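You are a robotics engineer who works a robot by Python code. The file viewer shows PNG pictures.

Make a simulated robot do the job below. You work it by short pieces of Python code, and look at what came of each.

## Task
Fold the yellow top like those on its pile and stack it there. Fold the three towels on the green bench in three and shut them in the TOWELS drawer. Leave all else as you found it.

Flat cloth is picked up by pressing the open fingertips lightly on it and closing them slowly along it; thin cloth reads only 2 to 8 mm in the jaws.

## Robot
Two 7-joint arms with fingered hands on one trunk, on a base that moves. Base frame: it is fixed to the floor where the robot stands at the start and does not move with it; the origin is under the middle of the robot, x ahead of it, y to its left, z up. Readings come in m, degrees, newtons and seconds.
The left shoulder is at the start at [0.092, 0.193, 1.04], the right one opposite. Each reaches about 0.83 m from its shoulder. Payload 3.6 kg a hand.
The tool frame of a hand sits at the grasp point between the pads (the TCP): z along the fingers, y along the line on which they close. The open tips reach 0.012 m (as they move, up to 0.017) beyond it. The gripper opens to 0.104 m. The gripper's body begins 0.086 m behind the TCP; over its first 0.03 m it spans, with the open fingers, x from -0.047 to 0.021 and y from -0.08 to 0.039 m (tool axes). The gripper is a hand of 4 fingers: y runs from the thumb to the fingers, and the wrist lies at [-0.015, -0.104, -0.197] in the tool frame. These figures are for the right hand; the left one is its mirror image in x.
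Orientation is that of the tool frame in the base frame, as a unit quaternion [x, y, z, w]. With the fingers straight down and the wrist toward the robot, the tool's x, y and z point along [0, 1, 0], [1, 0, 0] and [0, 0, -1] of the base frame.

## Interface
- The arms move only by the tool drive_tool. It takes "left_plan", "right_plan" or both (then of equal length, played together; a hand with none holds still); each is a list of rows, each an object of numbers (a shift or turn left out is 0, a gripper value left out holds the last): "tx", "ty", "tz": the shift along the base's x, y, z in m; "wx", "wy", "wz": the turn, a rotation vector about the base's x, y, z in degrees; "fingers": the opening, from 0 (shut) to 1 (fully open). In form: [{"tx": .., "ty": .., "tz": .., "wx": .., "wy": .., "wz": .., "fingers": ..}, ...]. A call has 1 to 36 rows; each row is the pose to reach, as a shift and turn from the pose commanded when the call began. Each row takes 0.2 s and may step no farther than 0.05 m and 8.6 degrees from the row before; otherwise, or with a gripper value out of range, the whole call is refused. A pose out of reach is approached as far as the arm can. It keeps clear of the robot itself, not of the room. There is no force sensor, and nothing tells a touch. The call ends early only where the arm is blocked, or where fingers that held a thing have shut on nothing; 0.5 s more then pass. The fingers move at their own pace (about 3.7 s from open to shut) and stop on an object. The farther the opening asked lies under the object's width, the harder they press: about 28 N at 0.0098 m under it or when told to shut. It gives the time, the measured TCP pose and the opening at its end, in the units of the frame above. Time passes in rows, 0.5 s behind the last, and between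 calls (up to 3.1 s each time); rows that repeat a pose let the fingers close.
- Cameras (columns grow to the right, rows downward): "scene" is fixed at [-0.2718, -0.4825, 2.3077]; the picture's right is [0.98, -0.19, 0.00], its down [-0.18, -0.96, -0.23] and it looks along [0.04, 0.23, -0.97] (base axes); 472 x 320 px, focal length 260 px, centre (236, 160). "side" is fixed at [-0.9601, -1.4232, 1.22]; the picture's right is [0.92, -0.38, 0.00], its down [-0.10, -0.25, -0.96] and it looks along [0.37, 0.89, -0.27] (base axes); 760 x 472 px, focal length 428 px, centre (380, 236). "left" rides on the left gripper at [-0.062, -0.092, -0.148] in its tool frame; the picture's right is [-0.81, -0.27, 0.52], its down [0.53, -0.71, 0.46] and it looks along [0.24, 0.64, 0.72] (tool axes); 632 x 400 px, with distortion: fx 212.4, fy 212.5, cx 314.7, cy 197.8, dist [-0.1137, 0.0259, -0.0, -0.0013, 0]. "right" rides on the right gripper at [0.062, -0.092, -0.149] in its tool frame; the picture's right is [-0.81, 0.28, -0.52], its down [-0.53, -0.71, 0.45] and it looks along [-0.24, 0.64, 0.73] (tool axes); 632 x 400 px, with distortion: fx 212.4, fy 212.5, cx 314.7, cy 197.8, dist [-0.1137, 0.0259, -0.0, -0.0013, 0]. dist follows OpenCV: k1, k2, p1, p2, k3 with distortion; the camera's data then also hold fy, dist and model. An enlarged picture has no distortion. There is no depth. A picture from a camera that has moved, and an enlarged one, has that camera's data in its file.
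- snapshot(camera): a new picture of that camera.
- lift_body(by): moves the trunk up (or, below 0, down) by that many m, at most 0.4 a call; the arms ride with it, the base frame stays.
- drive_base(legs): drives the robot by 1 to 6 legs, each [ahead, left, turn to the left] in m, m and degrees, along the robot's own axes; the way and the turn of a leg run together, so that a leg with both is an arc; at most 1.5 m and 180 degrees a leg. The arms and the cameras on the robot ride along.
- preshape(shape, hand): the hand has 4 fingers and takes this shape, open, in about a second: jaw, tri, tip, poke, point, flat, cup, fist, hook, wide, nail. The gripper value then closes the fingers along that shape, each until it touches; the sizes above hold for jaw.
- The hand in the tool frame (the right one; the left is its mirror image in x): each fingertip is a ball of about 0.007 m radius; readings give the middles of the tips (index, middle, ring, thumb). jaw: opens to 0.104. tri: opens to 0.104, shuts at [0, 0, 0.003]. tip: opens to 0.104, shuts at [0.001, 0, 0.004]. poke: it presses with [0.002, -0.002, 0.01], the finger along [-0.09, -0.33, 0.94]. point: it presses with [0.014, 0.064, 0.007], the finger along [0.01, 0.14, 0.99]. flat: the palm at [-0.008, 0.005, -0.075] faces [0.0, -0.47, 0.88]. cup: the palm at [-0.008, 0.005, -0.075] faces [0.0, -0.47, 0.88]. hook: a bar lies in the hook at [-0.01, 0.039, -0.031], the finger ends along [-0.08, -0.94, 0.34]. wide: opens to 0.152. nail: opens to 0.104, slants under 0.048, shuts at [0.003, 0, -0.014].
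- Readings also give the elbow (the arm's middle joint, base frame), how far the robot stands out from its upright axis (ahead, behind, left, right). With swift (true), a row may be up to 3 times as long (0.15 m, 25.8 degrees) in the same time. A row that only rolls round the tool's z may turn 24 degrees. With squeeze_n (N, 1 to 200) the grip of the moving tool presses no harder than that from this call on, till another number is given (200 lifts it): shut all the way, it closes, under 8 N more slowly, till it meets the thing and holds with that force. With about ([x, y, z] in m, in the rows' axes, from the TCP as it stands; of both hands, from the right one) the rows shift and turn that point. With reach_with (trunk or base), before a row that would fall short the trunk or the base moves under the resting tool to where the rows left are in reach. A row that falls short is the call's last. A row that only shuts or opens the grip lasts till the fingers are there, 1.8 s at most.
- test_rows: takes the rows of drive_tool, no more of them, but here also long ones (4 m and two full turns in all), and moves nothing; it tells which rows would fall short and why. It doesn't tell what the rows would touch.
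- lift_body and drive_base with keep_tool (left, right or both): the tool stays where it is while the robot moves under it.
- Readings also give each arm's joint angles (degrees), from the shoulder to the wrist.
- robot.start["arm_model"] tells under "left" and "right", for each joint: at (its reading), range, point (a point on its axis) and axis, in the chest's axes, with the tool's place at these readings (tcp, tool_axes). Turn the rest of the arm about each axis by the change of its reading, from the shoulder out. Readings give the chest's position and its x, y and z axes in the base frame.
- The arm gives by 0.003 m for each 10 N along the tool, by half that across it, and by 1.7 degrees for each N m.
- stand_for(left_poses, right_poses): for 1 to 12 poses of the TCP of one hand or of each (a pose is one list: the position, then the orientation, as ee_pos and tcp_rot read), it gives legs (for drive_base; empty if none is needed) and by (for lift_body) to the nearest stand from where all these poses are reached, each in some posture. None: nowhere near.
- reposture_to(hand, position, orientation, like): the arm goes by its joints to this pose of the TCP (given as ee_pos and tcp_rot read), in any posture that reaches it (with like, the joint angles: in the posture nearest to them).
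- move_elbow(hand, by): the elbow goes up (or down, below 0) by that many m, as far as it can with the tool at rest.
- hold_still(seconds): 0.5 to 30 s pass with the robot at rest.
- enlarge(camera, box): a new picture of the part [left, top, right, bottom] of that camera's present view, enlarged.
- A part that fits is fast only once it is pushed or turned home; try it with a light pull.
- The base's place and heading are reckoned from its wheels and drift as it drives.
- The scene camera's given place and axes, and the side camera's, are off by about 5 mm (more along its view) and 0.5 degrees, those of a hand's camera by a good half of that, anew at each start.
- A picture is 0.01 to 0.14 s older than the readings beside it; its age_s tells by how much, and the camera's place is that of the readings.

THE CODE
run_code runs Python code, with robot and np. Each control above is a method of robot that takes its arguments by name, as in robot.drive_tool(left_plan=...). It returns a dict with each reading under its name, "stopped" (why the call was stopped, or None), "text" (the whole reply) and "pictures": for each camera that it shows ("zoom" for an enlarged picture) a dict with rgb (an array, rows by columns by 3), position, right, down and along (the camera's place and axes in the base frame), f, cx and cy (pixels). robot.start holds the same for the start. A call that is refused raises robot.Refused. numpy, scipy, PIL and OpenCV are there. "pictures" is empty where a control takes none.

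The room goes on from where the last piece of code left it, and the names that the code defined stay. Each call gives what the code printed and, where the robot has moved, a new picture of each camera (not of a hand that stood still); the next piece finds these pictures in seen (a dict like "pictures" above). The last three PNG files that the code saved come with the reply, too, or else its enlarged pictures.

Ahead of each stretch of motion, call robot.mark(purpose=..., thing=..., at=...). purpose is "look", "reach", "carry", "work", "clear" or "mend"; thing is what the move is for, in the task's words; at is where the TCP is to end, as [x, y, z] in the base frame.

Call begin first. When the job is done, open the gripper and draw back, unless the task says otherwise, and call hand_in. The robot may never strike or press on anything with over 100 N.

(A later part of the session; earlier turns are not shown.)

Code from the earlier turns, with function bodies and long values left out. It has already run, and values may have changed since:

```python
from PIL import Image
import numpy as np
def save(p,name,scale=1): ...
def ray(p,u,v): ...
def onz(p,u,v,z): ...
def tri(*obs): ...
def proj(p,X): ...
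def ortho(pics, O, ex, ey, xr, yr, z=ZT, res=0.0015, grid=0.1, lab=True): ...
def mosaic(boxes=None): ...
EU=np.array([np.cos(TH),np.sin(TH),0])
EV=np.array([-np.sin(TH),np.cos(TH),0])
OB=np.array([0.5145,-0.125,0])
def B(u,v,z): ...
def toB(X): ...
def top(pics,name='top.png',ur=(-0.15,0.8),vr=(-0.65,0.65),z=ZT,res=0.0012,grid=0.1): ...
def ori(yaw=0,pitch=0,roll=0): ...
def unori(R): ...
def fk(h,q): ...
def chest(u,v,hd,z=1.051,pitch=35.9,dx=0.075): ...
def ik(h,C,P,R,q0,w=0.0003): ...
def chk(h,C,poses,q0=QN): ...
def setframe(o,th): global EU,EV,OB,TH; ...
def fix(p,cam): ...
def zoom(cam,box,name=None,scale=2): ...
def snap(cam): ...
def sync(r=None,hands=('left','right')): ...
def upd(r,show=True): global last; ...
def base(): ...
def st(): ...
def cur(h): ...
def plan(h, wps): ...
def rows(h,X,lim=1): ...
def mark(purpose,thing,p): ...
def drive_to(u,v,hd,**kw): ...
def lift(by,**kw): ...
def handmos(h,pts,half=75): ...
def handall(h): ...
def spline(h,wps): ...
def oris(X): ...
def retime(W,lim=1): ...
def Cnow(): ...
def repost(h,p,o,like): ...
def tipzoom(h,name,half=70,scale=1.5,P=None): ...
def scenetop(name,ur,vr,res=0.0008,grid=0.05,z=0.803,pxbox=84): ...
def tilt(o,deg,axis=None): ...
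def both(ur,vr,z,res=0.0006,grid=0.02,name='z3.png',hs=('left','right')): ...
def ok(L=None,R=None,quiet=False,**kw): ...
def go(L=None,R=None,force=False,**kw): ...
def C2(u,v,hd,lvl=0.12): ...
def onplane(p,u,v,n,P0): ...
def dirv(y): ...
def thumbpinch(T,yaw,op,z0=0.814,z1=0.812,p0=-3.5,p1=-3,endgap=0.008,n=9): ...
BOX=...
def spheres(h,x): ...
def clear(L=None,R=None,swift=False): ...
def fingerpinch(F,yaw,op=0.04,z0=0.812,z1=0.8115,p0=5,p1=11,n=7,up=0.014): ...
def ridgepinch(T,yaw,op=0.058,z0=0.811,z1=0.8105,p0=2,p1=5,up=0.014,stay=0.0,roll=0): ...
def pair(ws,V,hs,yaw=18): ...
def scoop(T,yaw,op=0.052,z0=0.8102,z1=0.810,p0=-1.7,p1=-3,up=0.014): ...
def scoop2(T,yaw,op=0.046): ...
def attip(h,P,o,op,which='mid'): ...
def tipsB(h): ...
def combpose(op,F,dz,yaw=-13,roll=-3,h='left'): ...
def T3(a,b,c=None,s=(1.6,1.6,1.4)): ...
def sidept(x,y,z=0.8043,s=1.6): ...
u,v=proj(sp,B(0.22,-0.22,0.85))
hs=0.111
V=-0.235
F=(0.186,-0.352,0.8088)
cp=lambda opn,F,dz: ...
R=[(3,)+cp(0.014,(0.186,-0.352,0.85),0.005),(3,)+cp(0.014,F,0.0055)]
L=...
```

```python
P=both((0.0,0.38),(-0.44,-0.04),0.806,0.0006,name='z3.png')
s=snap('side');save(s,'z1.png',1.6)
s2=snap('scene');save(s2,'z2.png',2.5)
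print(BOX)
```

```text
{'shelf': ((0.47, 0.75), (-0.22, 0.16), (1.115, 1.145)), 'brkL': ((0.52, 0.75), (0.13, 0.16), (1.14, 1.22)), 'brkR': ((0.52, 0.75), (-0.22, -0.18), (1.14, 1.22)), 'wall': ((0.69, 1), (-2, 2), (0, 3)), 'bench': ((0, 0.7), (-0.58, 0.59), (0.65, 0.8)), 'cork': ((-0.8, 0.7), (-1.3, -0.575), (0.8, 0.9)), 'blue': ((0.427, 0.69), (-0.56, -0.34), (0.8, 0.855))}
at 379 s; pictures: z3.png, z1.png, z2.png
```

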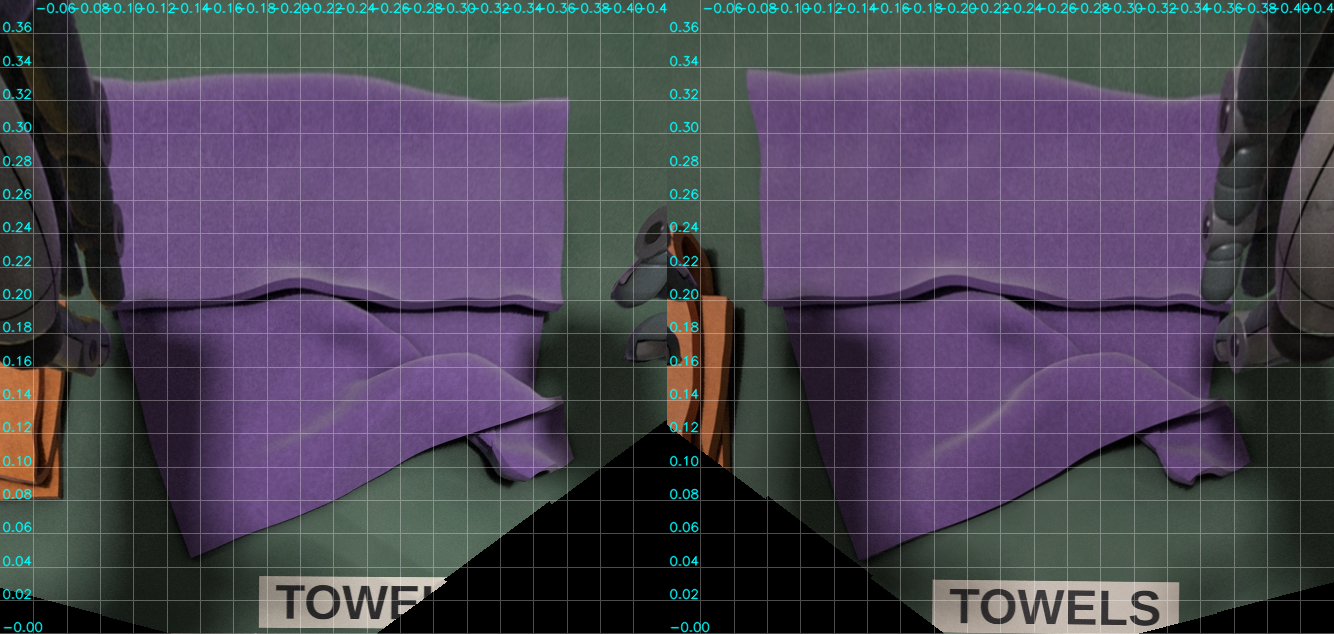

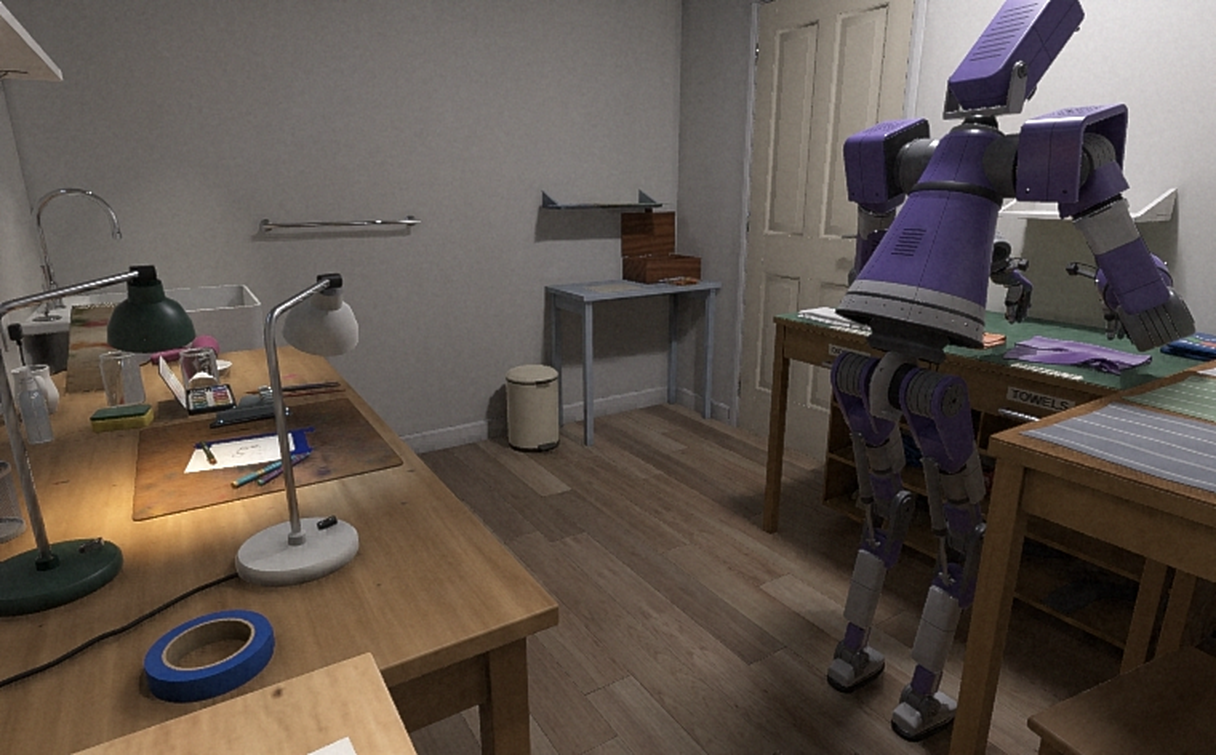

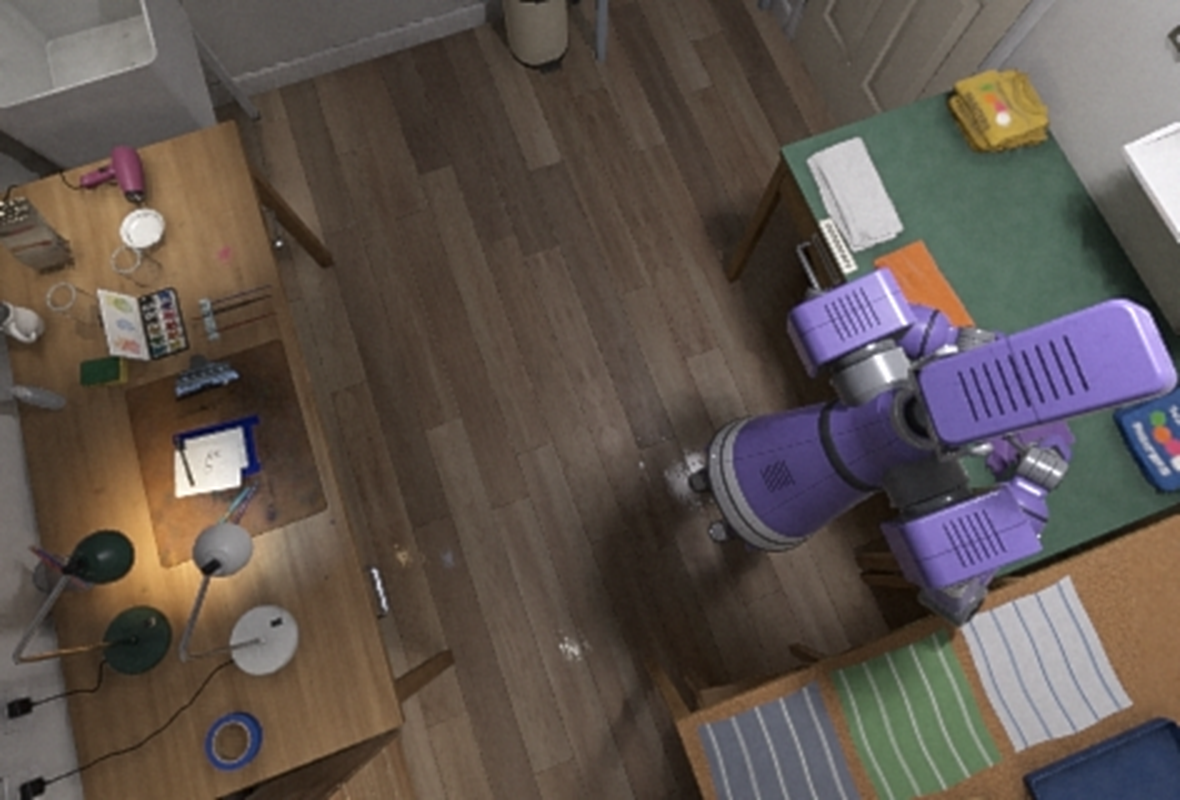

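```python
R=[(w[0],(w[1][0],w[1][1]+0.006,w[1][2]))+tuple(w[2:]) for w in R]
mark('mend','purple towel',R[-1][1])
go(L,R)
P=both((0.0,0.38),(-0.44,-0.04),0.806,0.0006,name='z3.png')
so=zoom('side',[610,195,740,260],'z1.png',1.6)
```

```text
t 384.6 stopped None base [-0.333 -0.199  0.13 ] chest [-0.308 -0.199  1.261] pitch 18.9 out [0.54, 0.26, 0.39, 0.33]
  left [ 0.0783 -0.1259  0.8143] [-11.1   2.1  -0.3] gap 0.0162 dev mm [-0.7 -1.9  2.8] q [ 28  28 -43 116   2 -71  40] el [-0.22  0.12  0.98]
  right [ 0.1327 -0.3176  0.8172] [-18.2  -2.8   1. ] gap 0.0945 dev mm [-0.8 -0.1  1.2] q [ 31  16 -32 105  -6 -85  52] el [-0.2  -0.46  0.96]
at 386 s; pictures: scene, right, left, side, z3.png, z1.png
```

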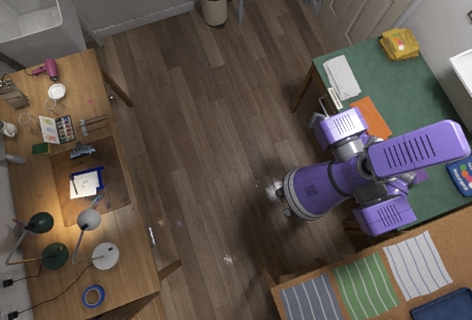

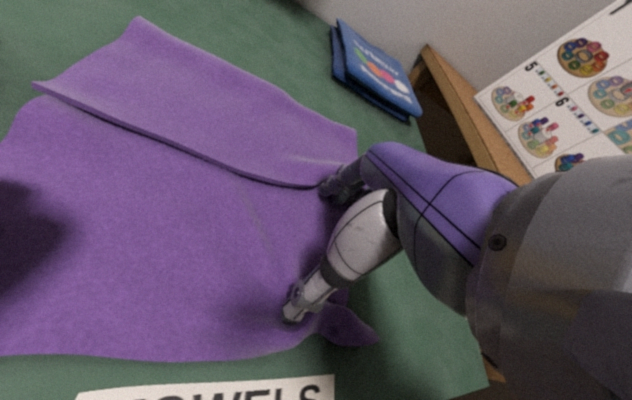

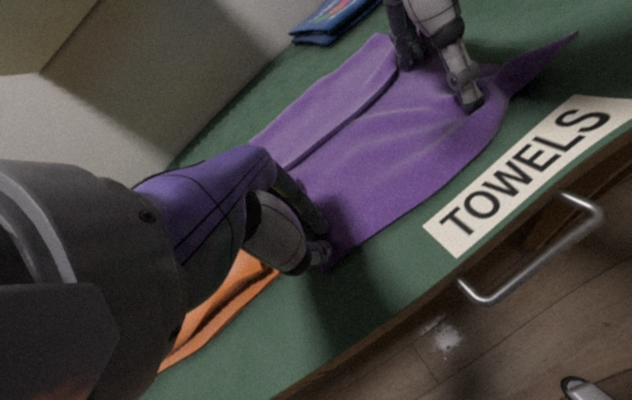

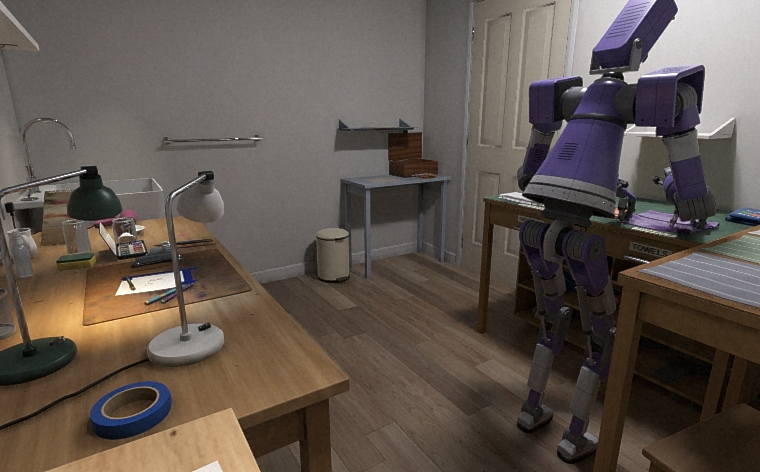

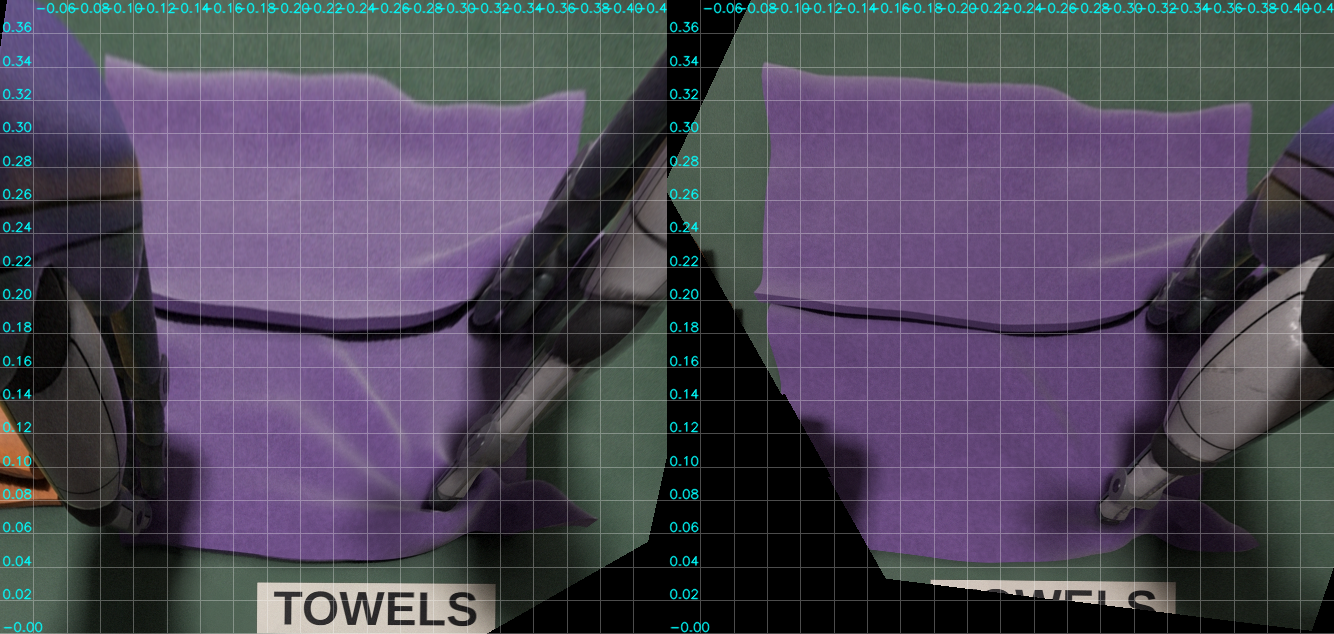

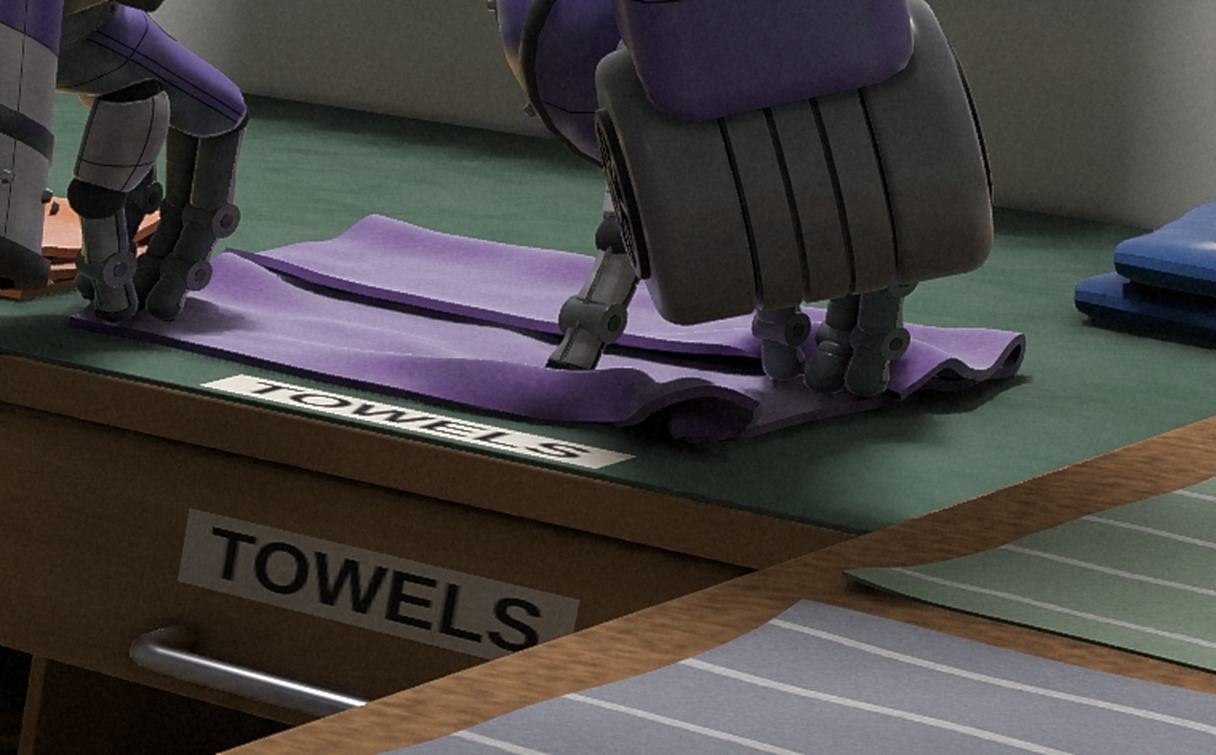

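```python
L=[(2,(0.08,-0.125,0.835),(-10,2,0),0.018),(5,(0.17,-0.122,0.888),(-4,2,0),0.040)]
R=[(2,(0.132,-0.319,0.842),(-16,-3,1),0.094),(5,(0.17,-0.35,0.888),(2,0,0),0.070)]
mark('clear','purple towel',R[-1][1])
go(L,R)
P=both((0.0,0.38),(-0.44,-0.04),0.806,0.0006,name='z3.png')
so=zoom('side',[610,195,740,260],'z1.png',1.6)
```

```text
t 388.6 stopped None base [-0.333 -0.199  0.13 ] chest [-0.308 -0.198  1.261] pitch 18.9 out [0.57, 0.26, 0.36, 0.39]
  left [ 0.1694 -0.1222  0.8885] [-4.1  2.2  0.1] gap 0.0381 dev mm [-0.6 -0.2  0.5] q [ 43  20 -38 108   8 -82  38] el [-0.14  0.09  0.99]
  right [ 0.1695 -0.3505  0.8876] [ 1.9 -0.2  0. ] gap 0.0686 dev mm [-0.5 -0.5 -0.4] q [ 38  25 -27 110  15 -82  30] el [-0.17 -0.51  0.99]
at 389 s; pictures: scene, right, left, side, z3.png, z1.png
```

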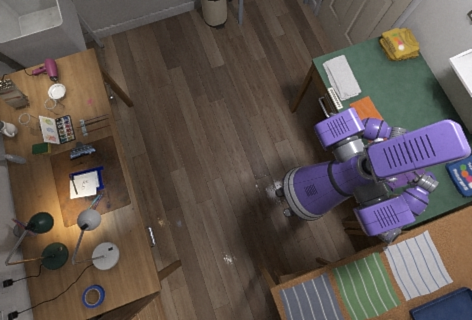

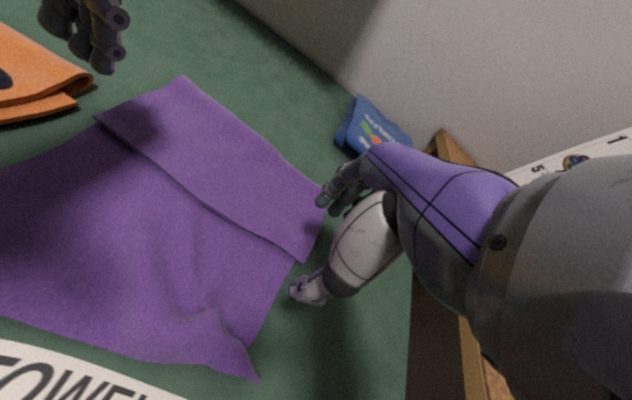

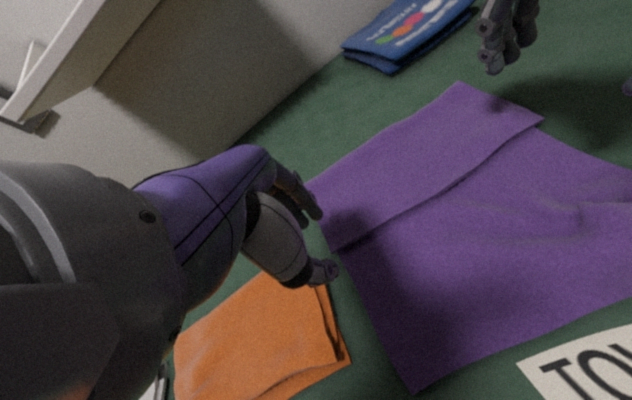

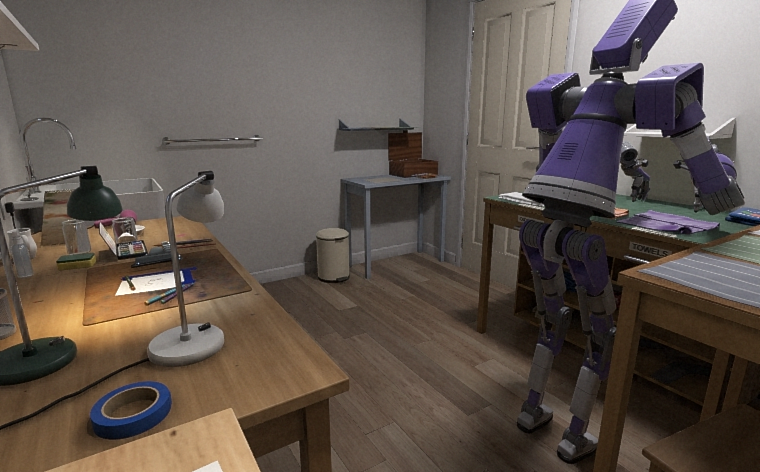

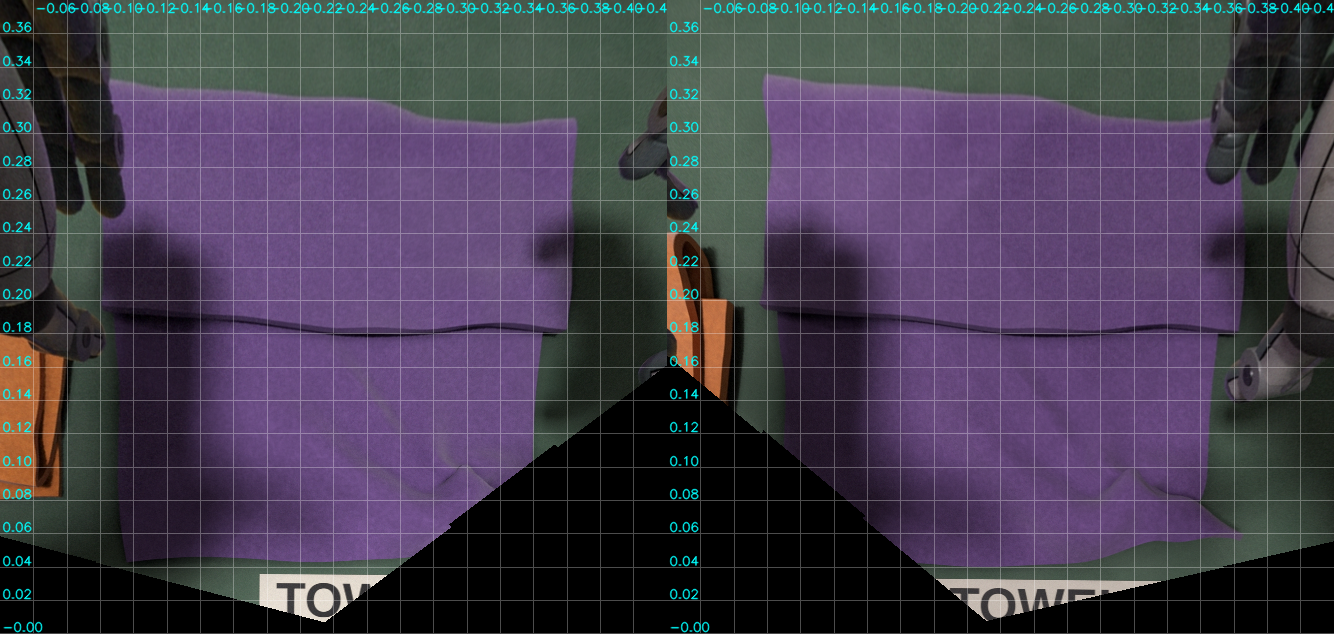

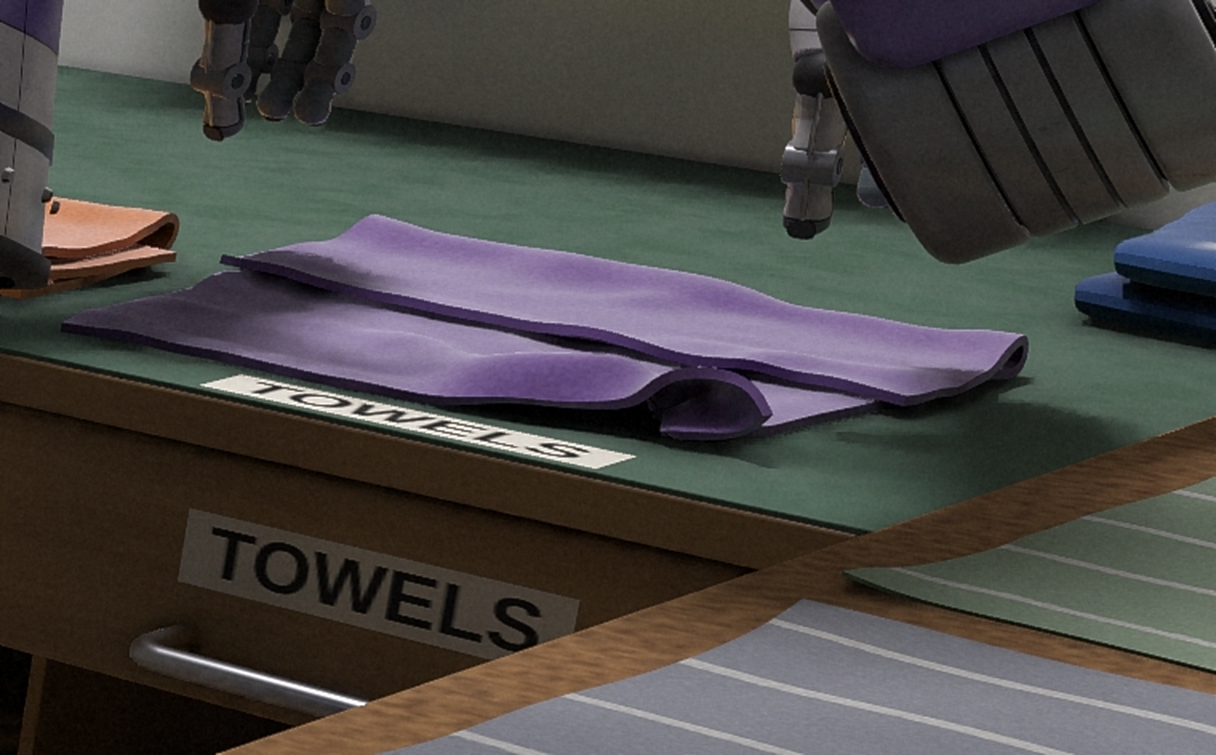

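```python
Image.fromarray(np.hstack([ortho(P[h],OB,EU,EV,(0.14,0.36),(-0.42,-0.06),0.817,0.0005,0.02)[0] for h in ('left','right')])).save('z3.png')
print('fold right',sidept(1027,345,0.814),sidept(1000,368,0.802),'left top',sidept(375,215,0.826),'near left',sidept(63,326),'flap R',sidept(905,400,0.81))
```

```text
fold right [ 0.3145 -0.3641  0.814 ] [ 0.3169 -0.3558  0.802 ] left top [ 0.2909 -0.1151  0.826 ] near left [ 0.0475 -0.1114  0.8043] flap R [ 0.1872 -0.3713  0.81  ]
at 389 s; pictures: z3.png
```

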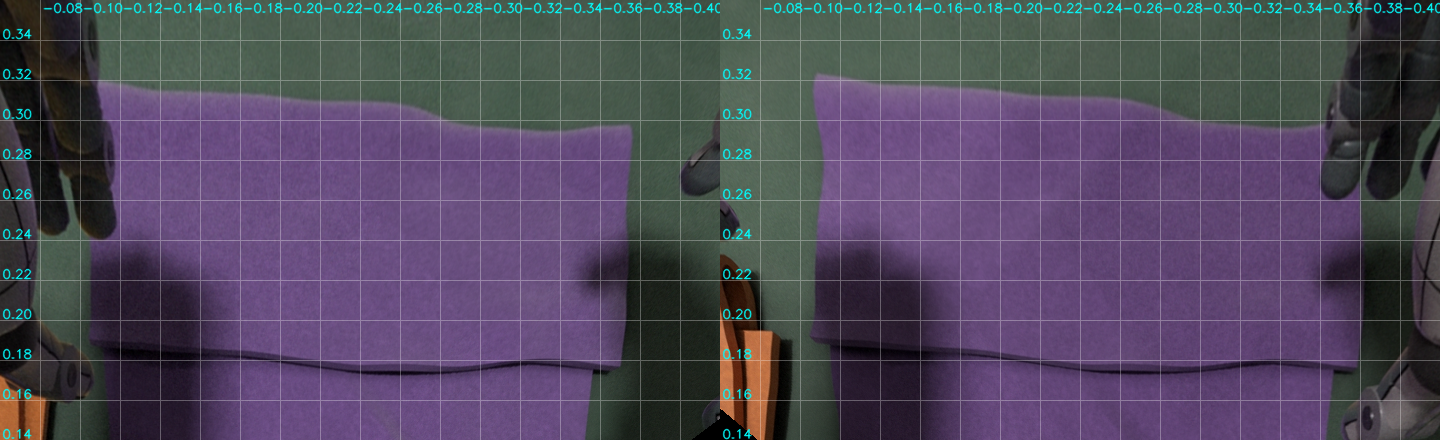

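```python
aL,wL,bL=scoop2((0.276,-0.134),-4.5);aR,wR,bR=scoop2((0.262,-0.349),1.5)
print(aL,bL,aR,bR)
L=[(4,(aL[0]-0.03,aL[1]+0.003,0.865),(-4.5,-3,0),0.046)]+wL+[(3,(bL[0]+0.003,bL[1],0.85),(-4,0,0))]
R=[(4,(aR[0]-0.03,aR[1],0.865),(1.5,-3,0),0.048)]+wR+[(3,(bR[0]+0.008,bR[1],0.85),(2,0,0))]
ok(L,R);clear(L,R)
```

```text
[ 0.3059 -0.1364] [ 0.286  -0.1348] [ 0.292  -0.3482] [ 0.272  -0.3487]
25 rows: every row is in reach
clearance {('left', 'bench'): (0.034, 21), ('right', 'bench'): (0.034, 21), 'hands': (0.043, 8)}
at 389 s; pictures: scene, side
```

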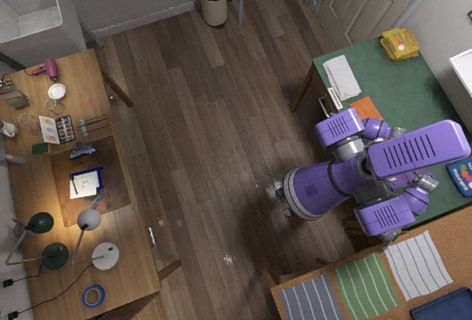

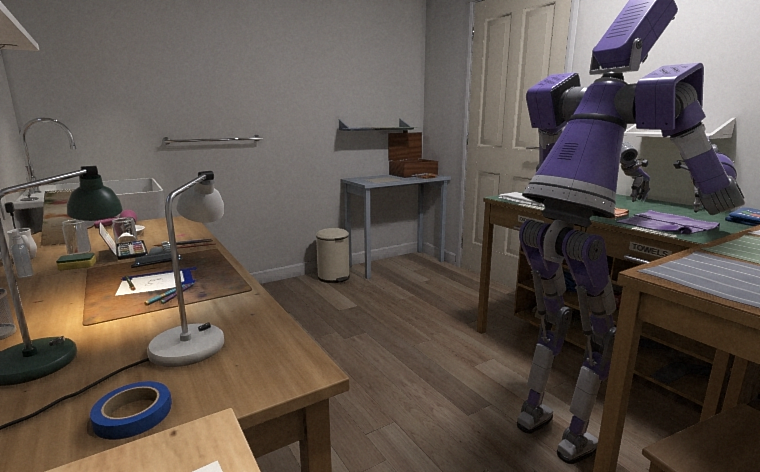

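```python
mark('reach','purple towel',(bR[0],bR[1],0.812))
go(L,R,squeeze_n=20)
for h in('left','right'): print(h,np.round(tipsB(h),4))
a=tipzoom('left',None);b=tipzoom('right',None)
Image.fromarray(np.hstack([a['rgb'],b['rgb']])).save('z2.png')
so=zoom('side',[610,195,740,260],'z1.png',1.6)
```

```text
t 394.2 stopped None base [-0.333 -0.199  0.13 ] chest [-0.307 -0.198  1.261] pitch 18.9 out [0.67, 0.26, 0.3, 0.34]
  left [ 0.2876 -0.1347  0.8505] [-4.2  0.2 -0. ] gap 0.0092 dev mm [-1.4  0.1  0.5] q [ 60  10 -39  69  13 -65  30] el [-0.07  0.03  1.03]
  right [ 0.2789 -0.3486  0.8494] [ 2.1 -0.   0. ] gap 0.0062 dev mm [-1.1  0.1 -0.6] q [ 54  17 -30  76  16 -66  23] el [-0.09 -0.47  1.02]
left [[ 0.3002 -0.1421  0.8467]
 [ 0.3006 -0.1246  0.8459]
 [ 0.2962 -0.1083  0.8505]
 [ 0.2823 -0.1365  0.8507]]
right [[ 0.2893 -0.3426  0.8454]
 [ 0.2899 -0.3593  0.8445]
 [ 0.2855 -0.3762  0.8498]
 [ 0.274  -0.3477  0.8486]]
at 394 s; pictures: scene, right, left, side, z2.png, z1.png
```

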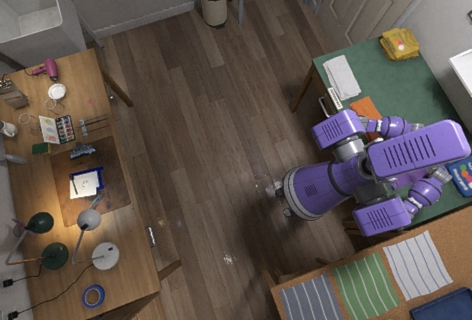

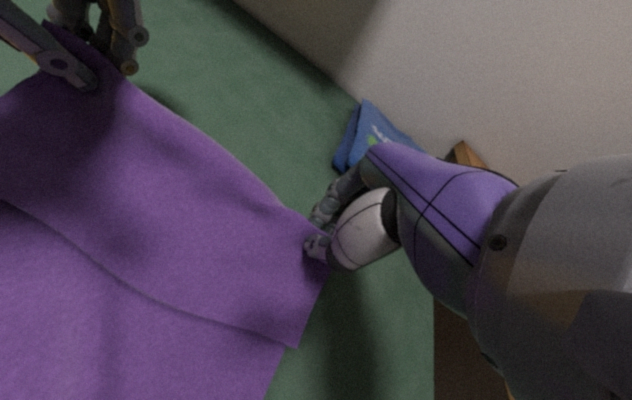

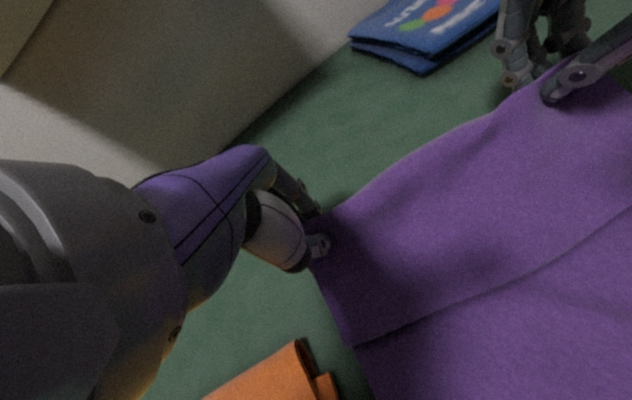

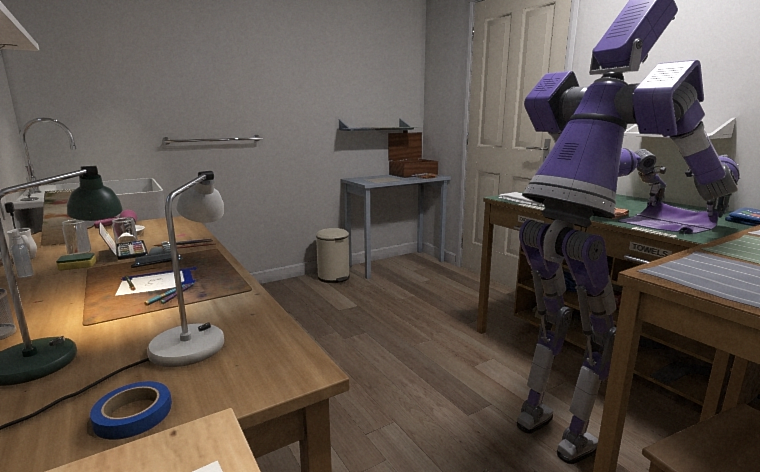

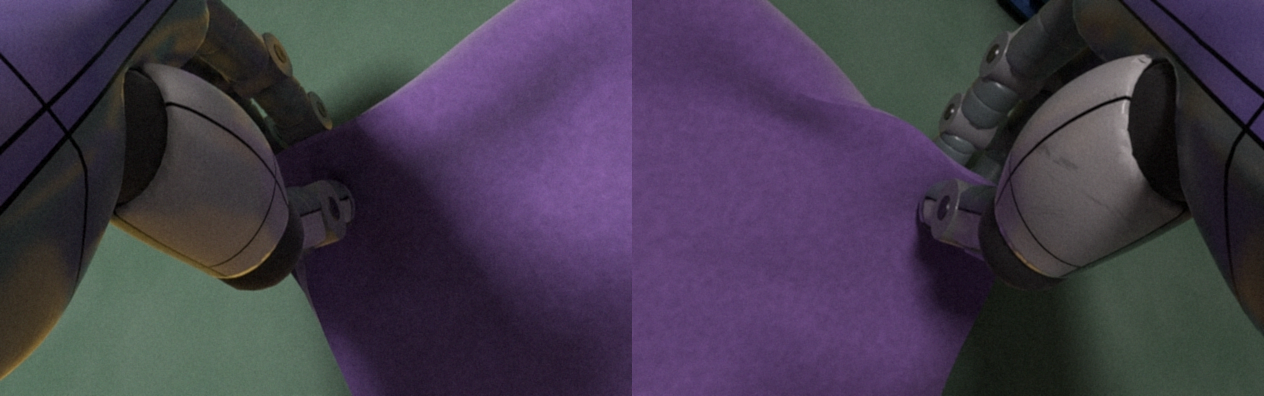

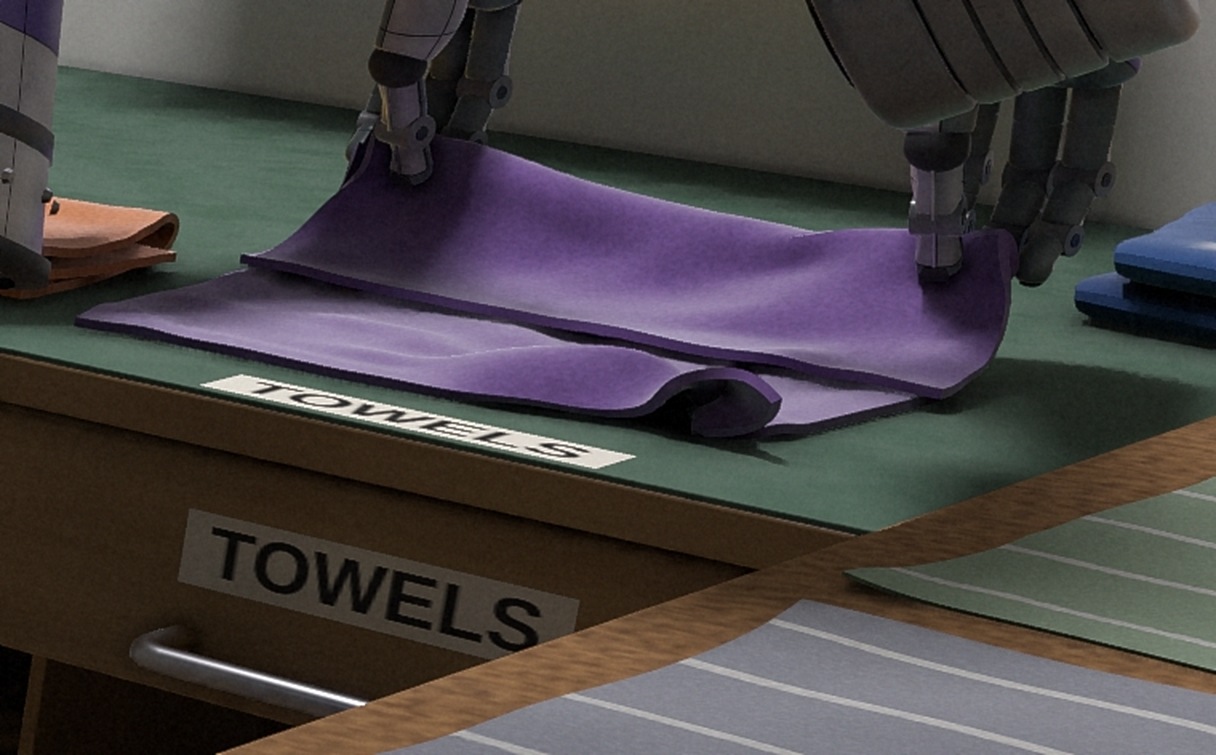

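```python
V=-0.2415;hs=0.108
L,R=pair([(3,0.272,0.897,12)],V,hs,3)
mark('work','purple towel',(0.09,V-hs,0.84))
go(L,R)
so=zoom('side',[610,195,740,260],'z1.png',1.6)
P=both((0.0,0.30),(-0.44,-0.04),0.806,0.0006,name='z3.png')
```

```text
t 395.6 stopped None base [-0.333 -0.199  0.13 ] chest [-0.307 -0.198  1.261] pitch 18.9 out [0.65, 0.26, 0.32, 0.36]
  left [ 0.2708 -0.1334  0.8977] [-3.2 12.   0.7] gap 0.0073 dev mm [-1.2  0.1  0.7] q [ 52  14 -39  89   3 -67  38] el [-0.1   0.05  1.01]
  right [ 0.2709 -0.3497  0.8968] [ 3.  11.8 -0.7] gap 0.0038 dev mm [-1.1 -0.2 -0.2] q [ 47  21 -28  92  10 -64  27] el [-0.13 -0.49  1.01]
at 396 s; pictures: scene, right, left, side, z1.png, z3.png
```

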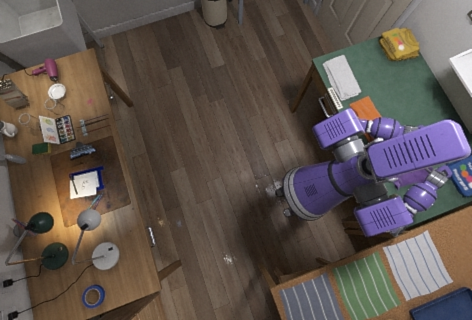

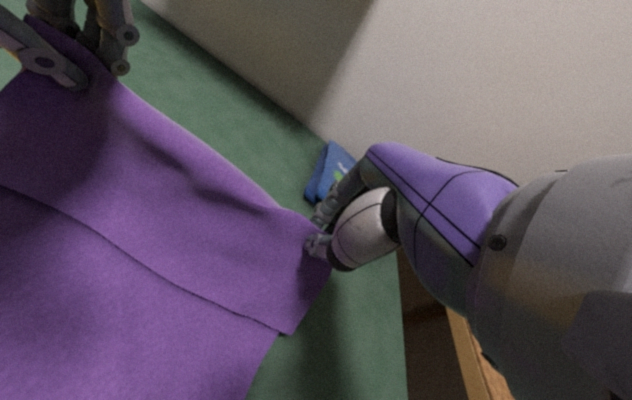

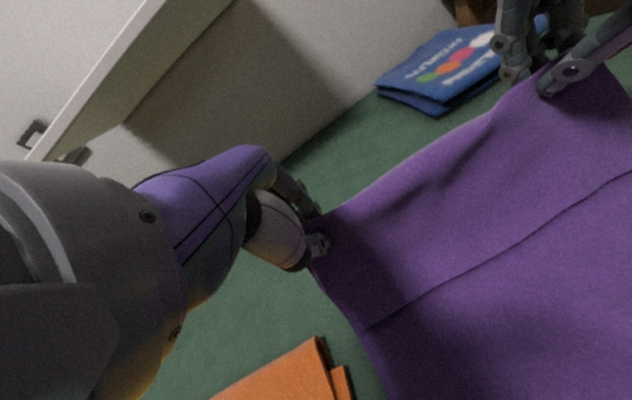

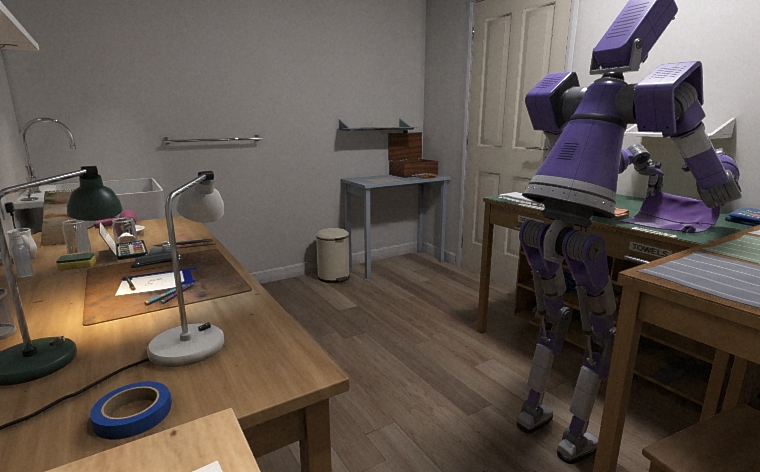

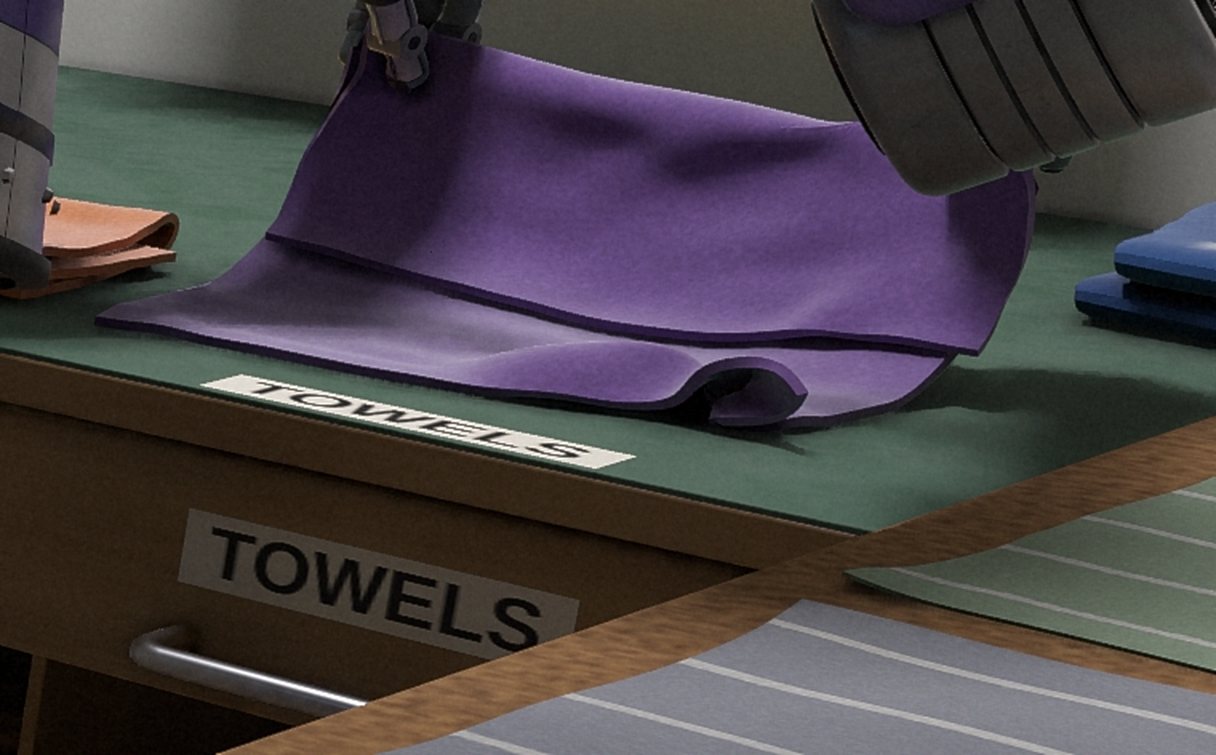

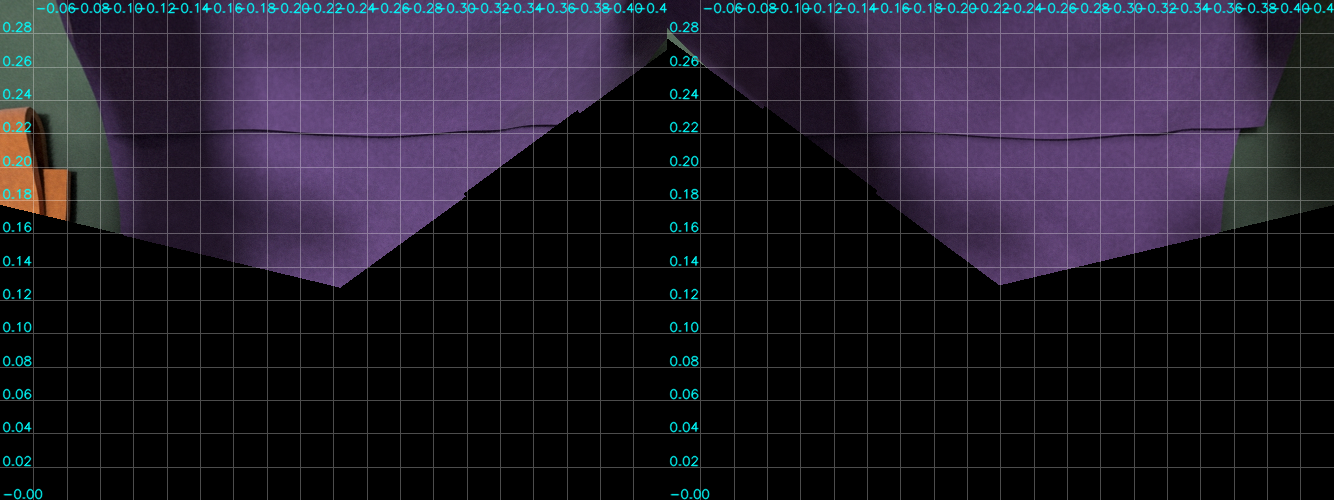

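```python
print(sidept(95,321),sidept(350,368),sidept(520,400))
u0=0.066
L,R=pair([(2,u0+0.17,0.907,21),(3,u0+0.098,0.892,34),(4,u0+0.024,0.835,42)],V,hs,3)
R[-1]=(4,(u0+0.026,V-hs,0.845))+R[-1][2:]
R[-2]=(3,(u0+0.098,V-hs,0.896))+R[-2][2:]
ok(L,R);clear(L,R)
go(L,R)
so=zoom('side',[610,195,740,260],'z1.png',1.6)
P=both((0.0,0.30),(-0.44,-0.04),0.815,0.0006,name='z3.png')
```

```text
[ 0.0682 -0.1137  0.8043] [ 0.077  -0.2159  0.8043] [ 0.0813 -0.2796  0.8043]
9 rows: every row is in reach
clearance {('left', 'bench'): (0.028, 8), ('right', 'bench'): (0.038, 8), 'hands': (0.048, 5)}
t 398.0 stopped None base [-0.333 -0.199  0.13 ] chest [-0.308 -0.198  1.261] pitch 18.9 out [0.45, 0.26, 0.36, 0.3]
  left [ 0.0892 -0.134   0.835 ] [-4.3 42.2  2.9] gap 0.0049 dev mm [-0.8 -0.5  0. ] q [  9  22 -43 109 -70 -45  82] el [-0.32  0.09  0.96]
  right [ 0.0918 -0.3494  0.8444] [ 4.  42.  -2.6] gap 0.0038 dev mm [-0.2  0.1 -0.6] q [ -7   9 -11 114 -50 -14  54] el [-0.4  -0.44  0.96]
at 398 s; pictures: scene, right, left, side, z1.png, z3.png
```

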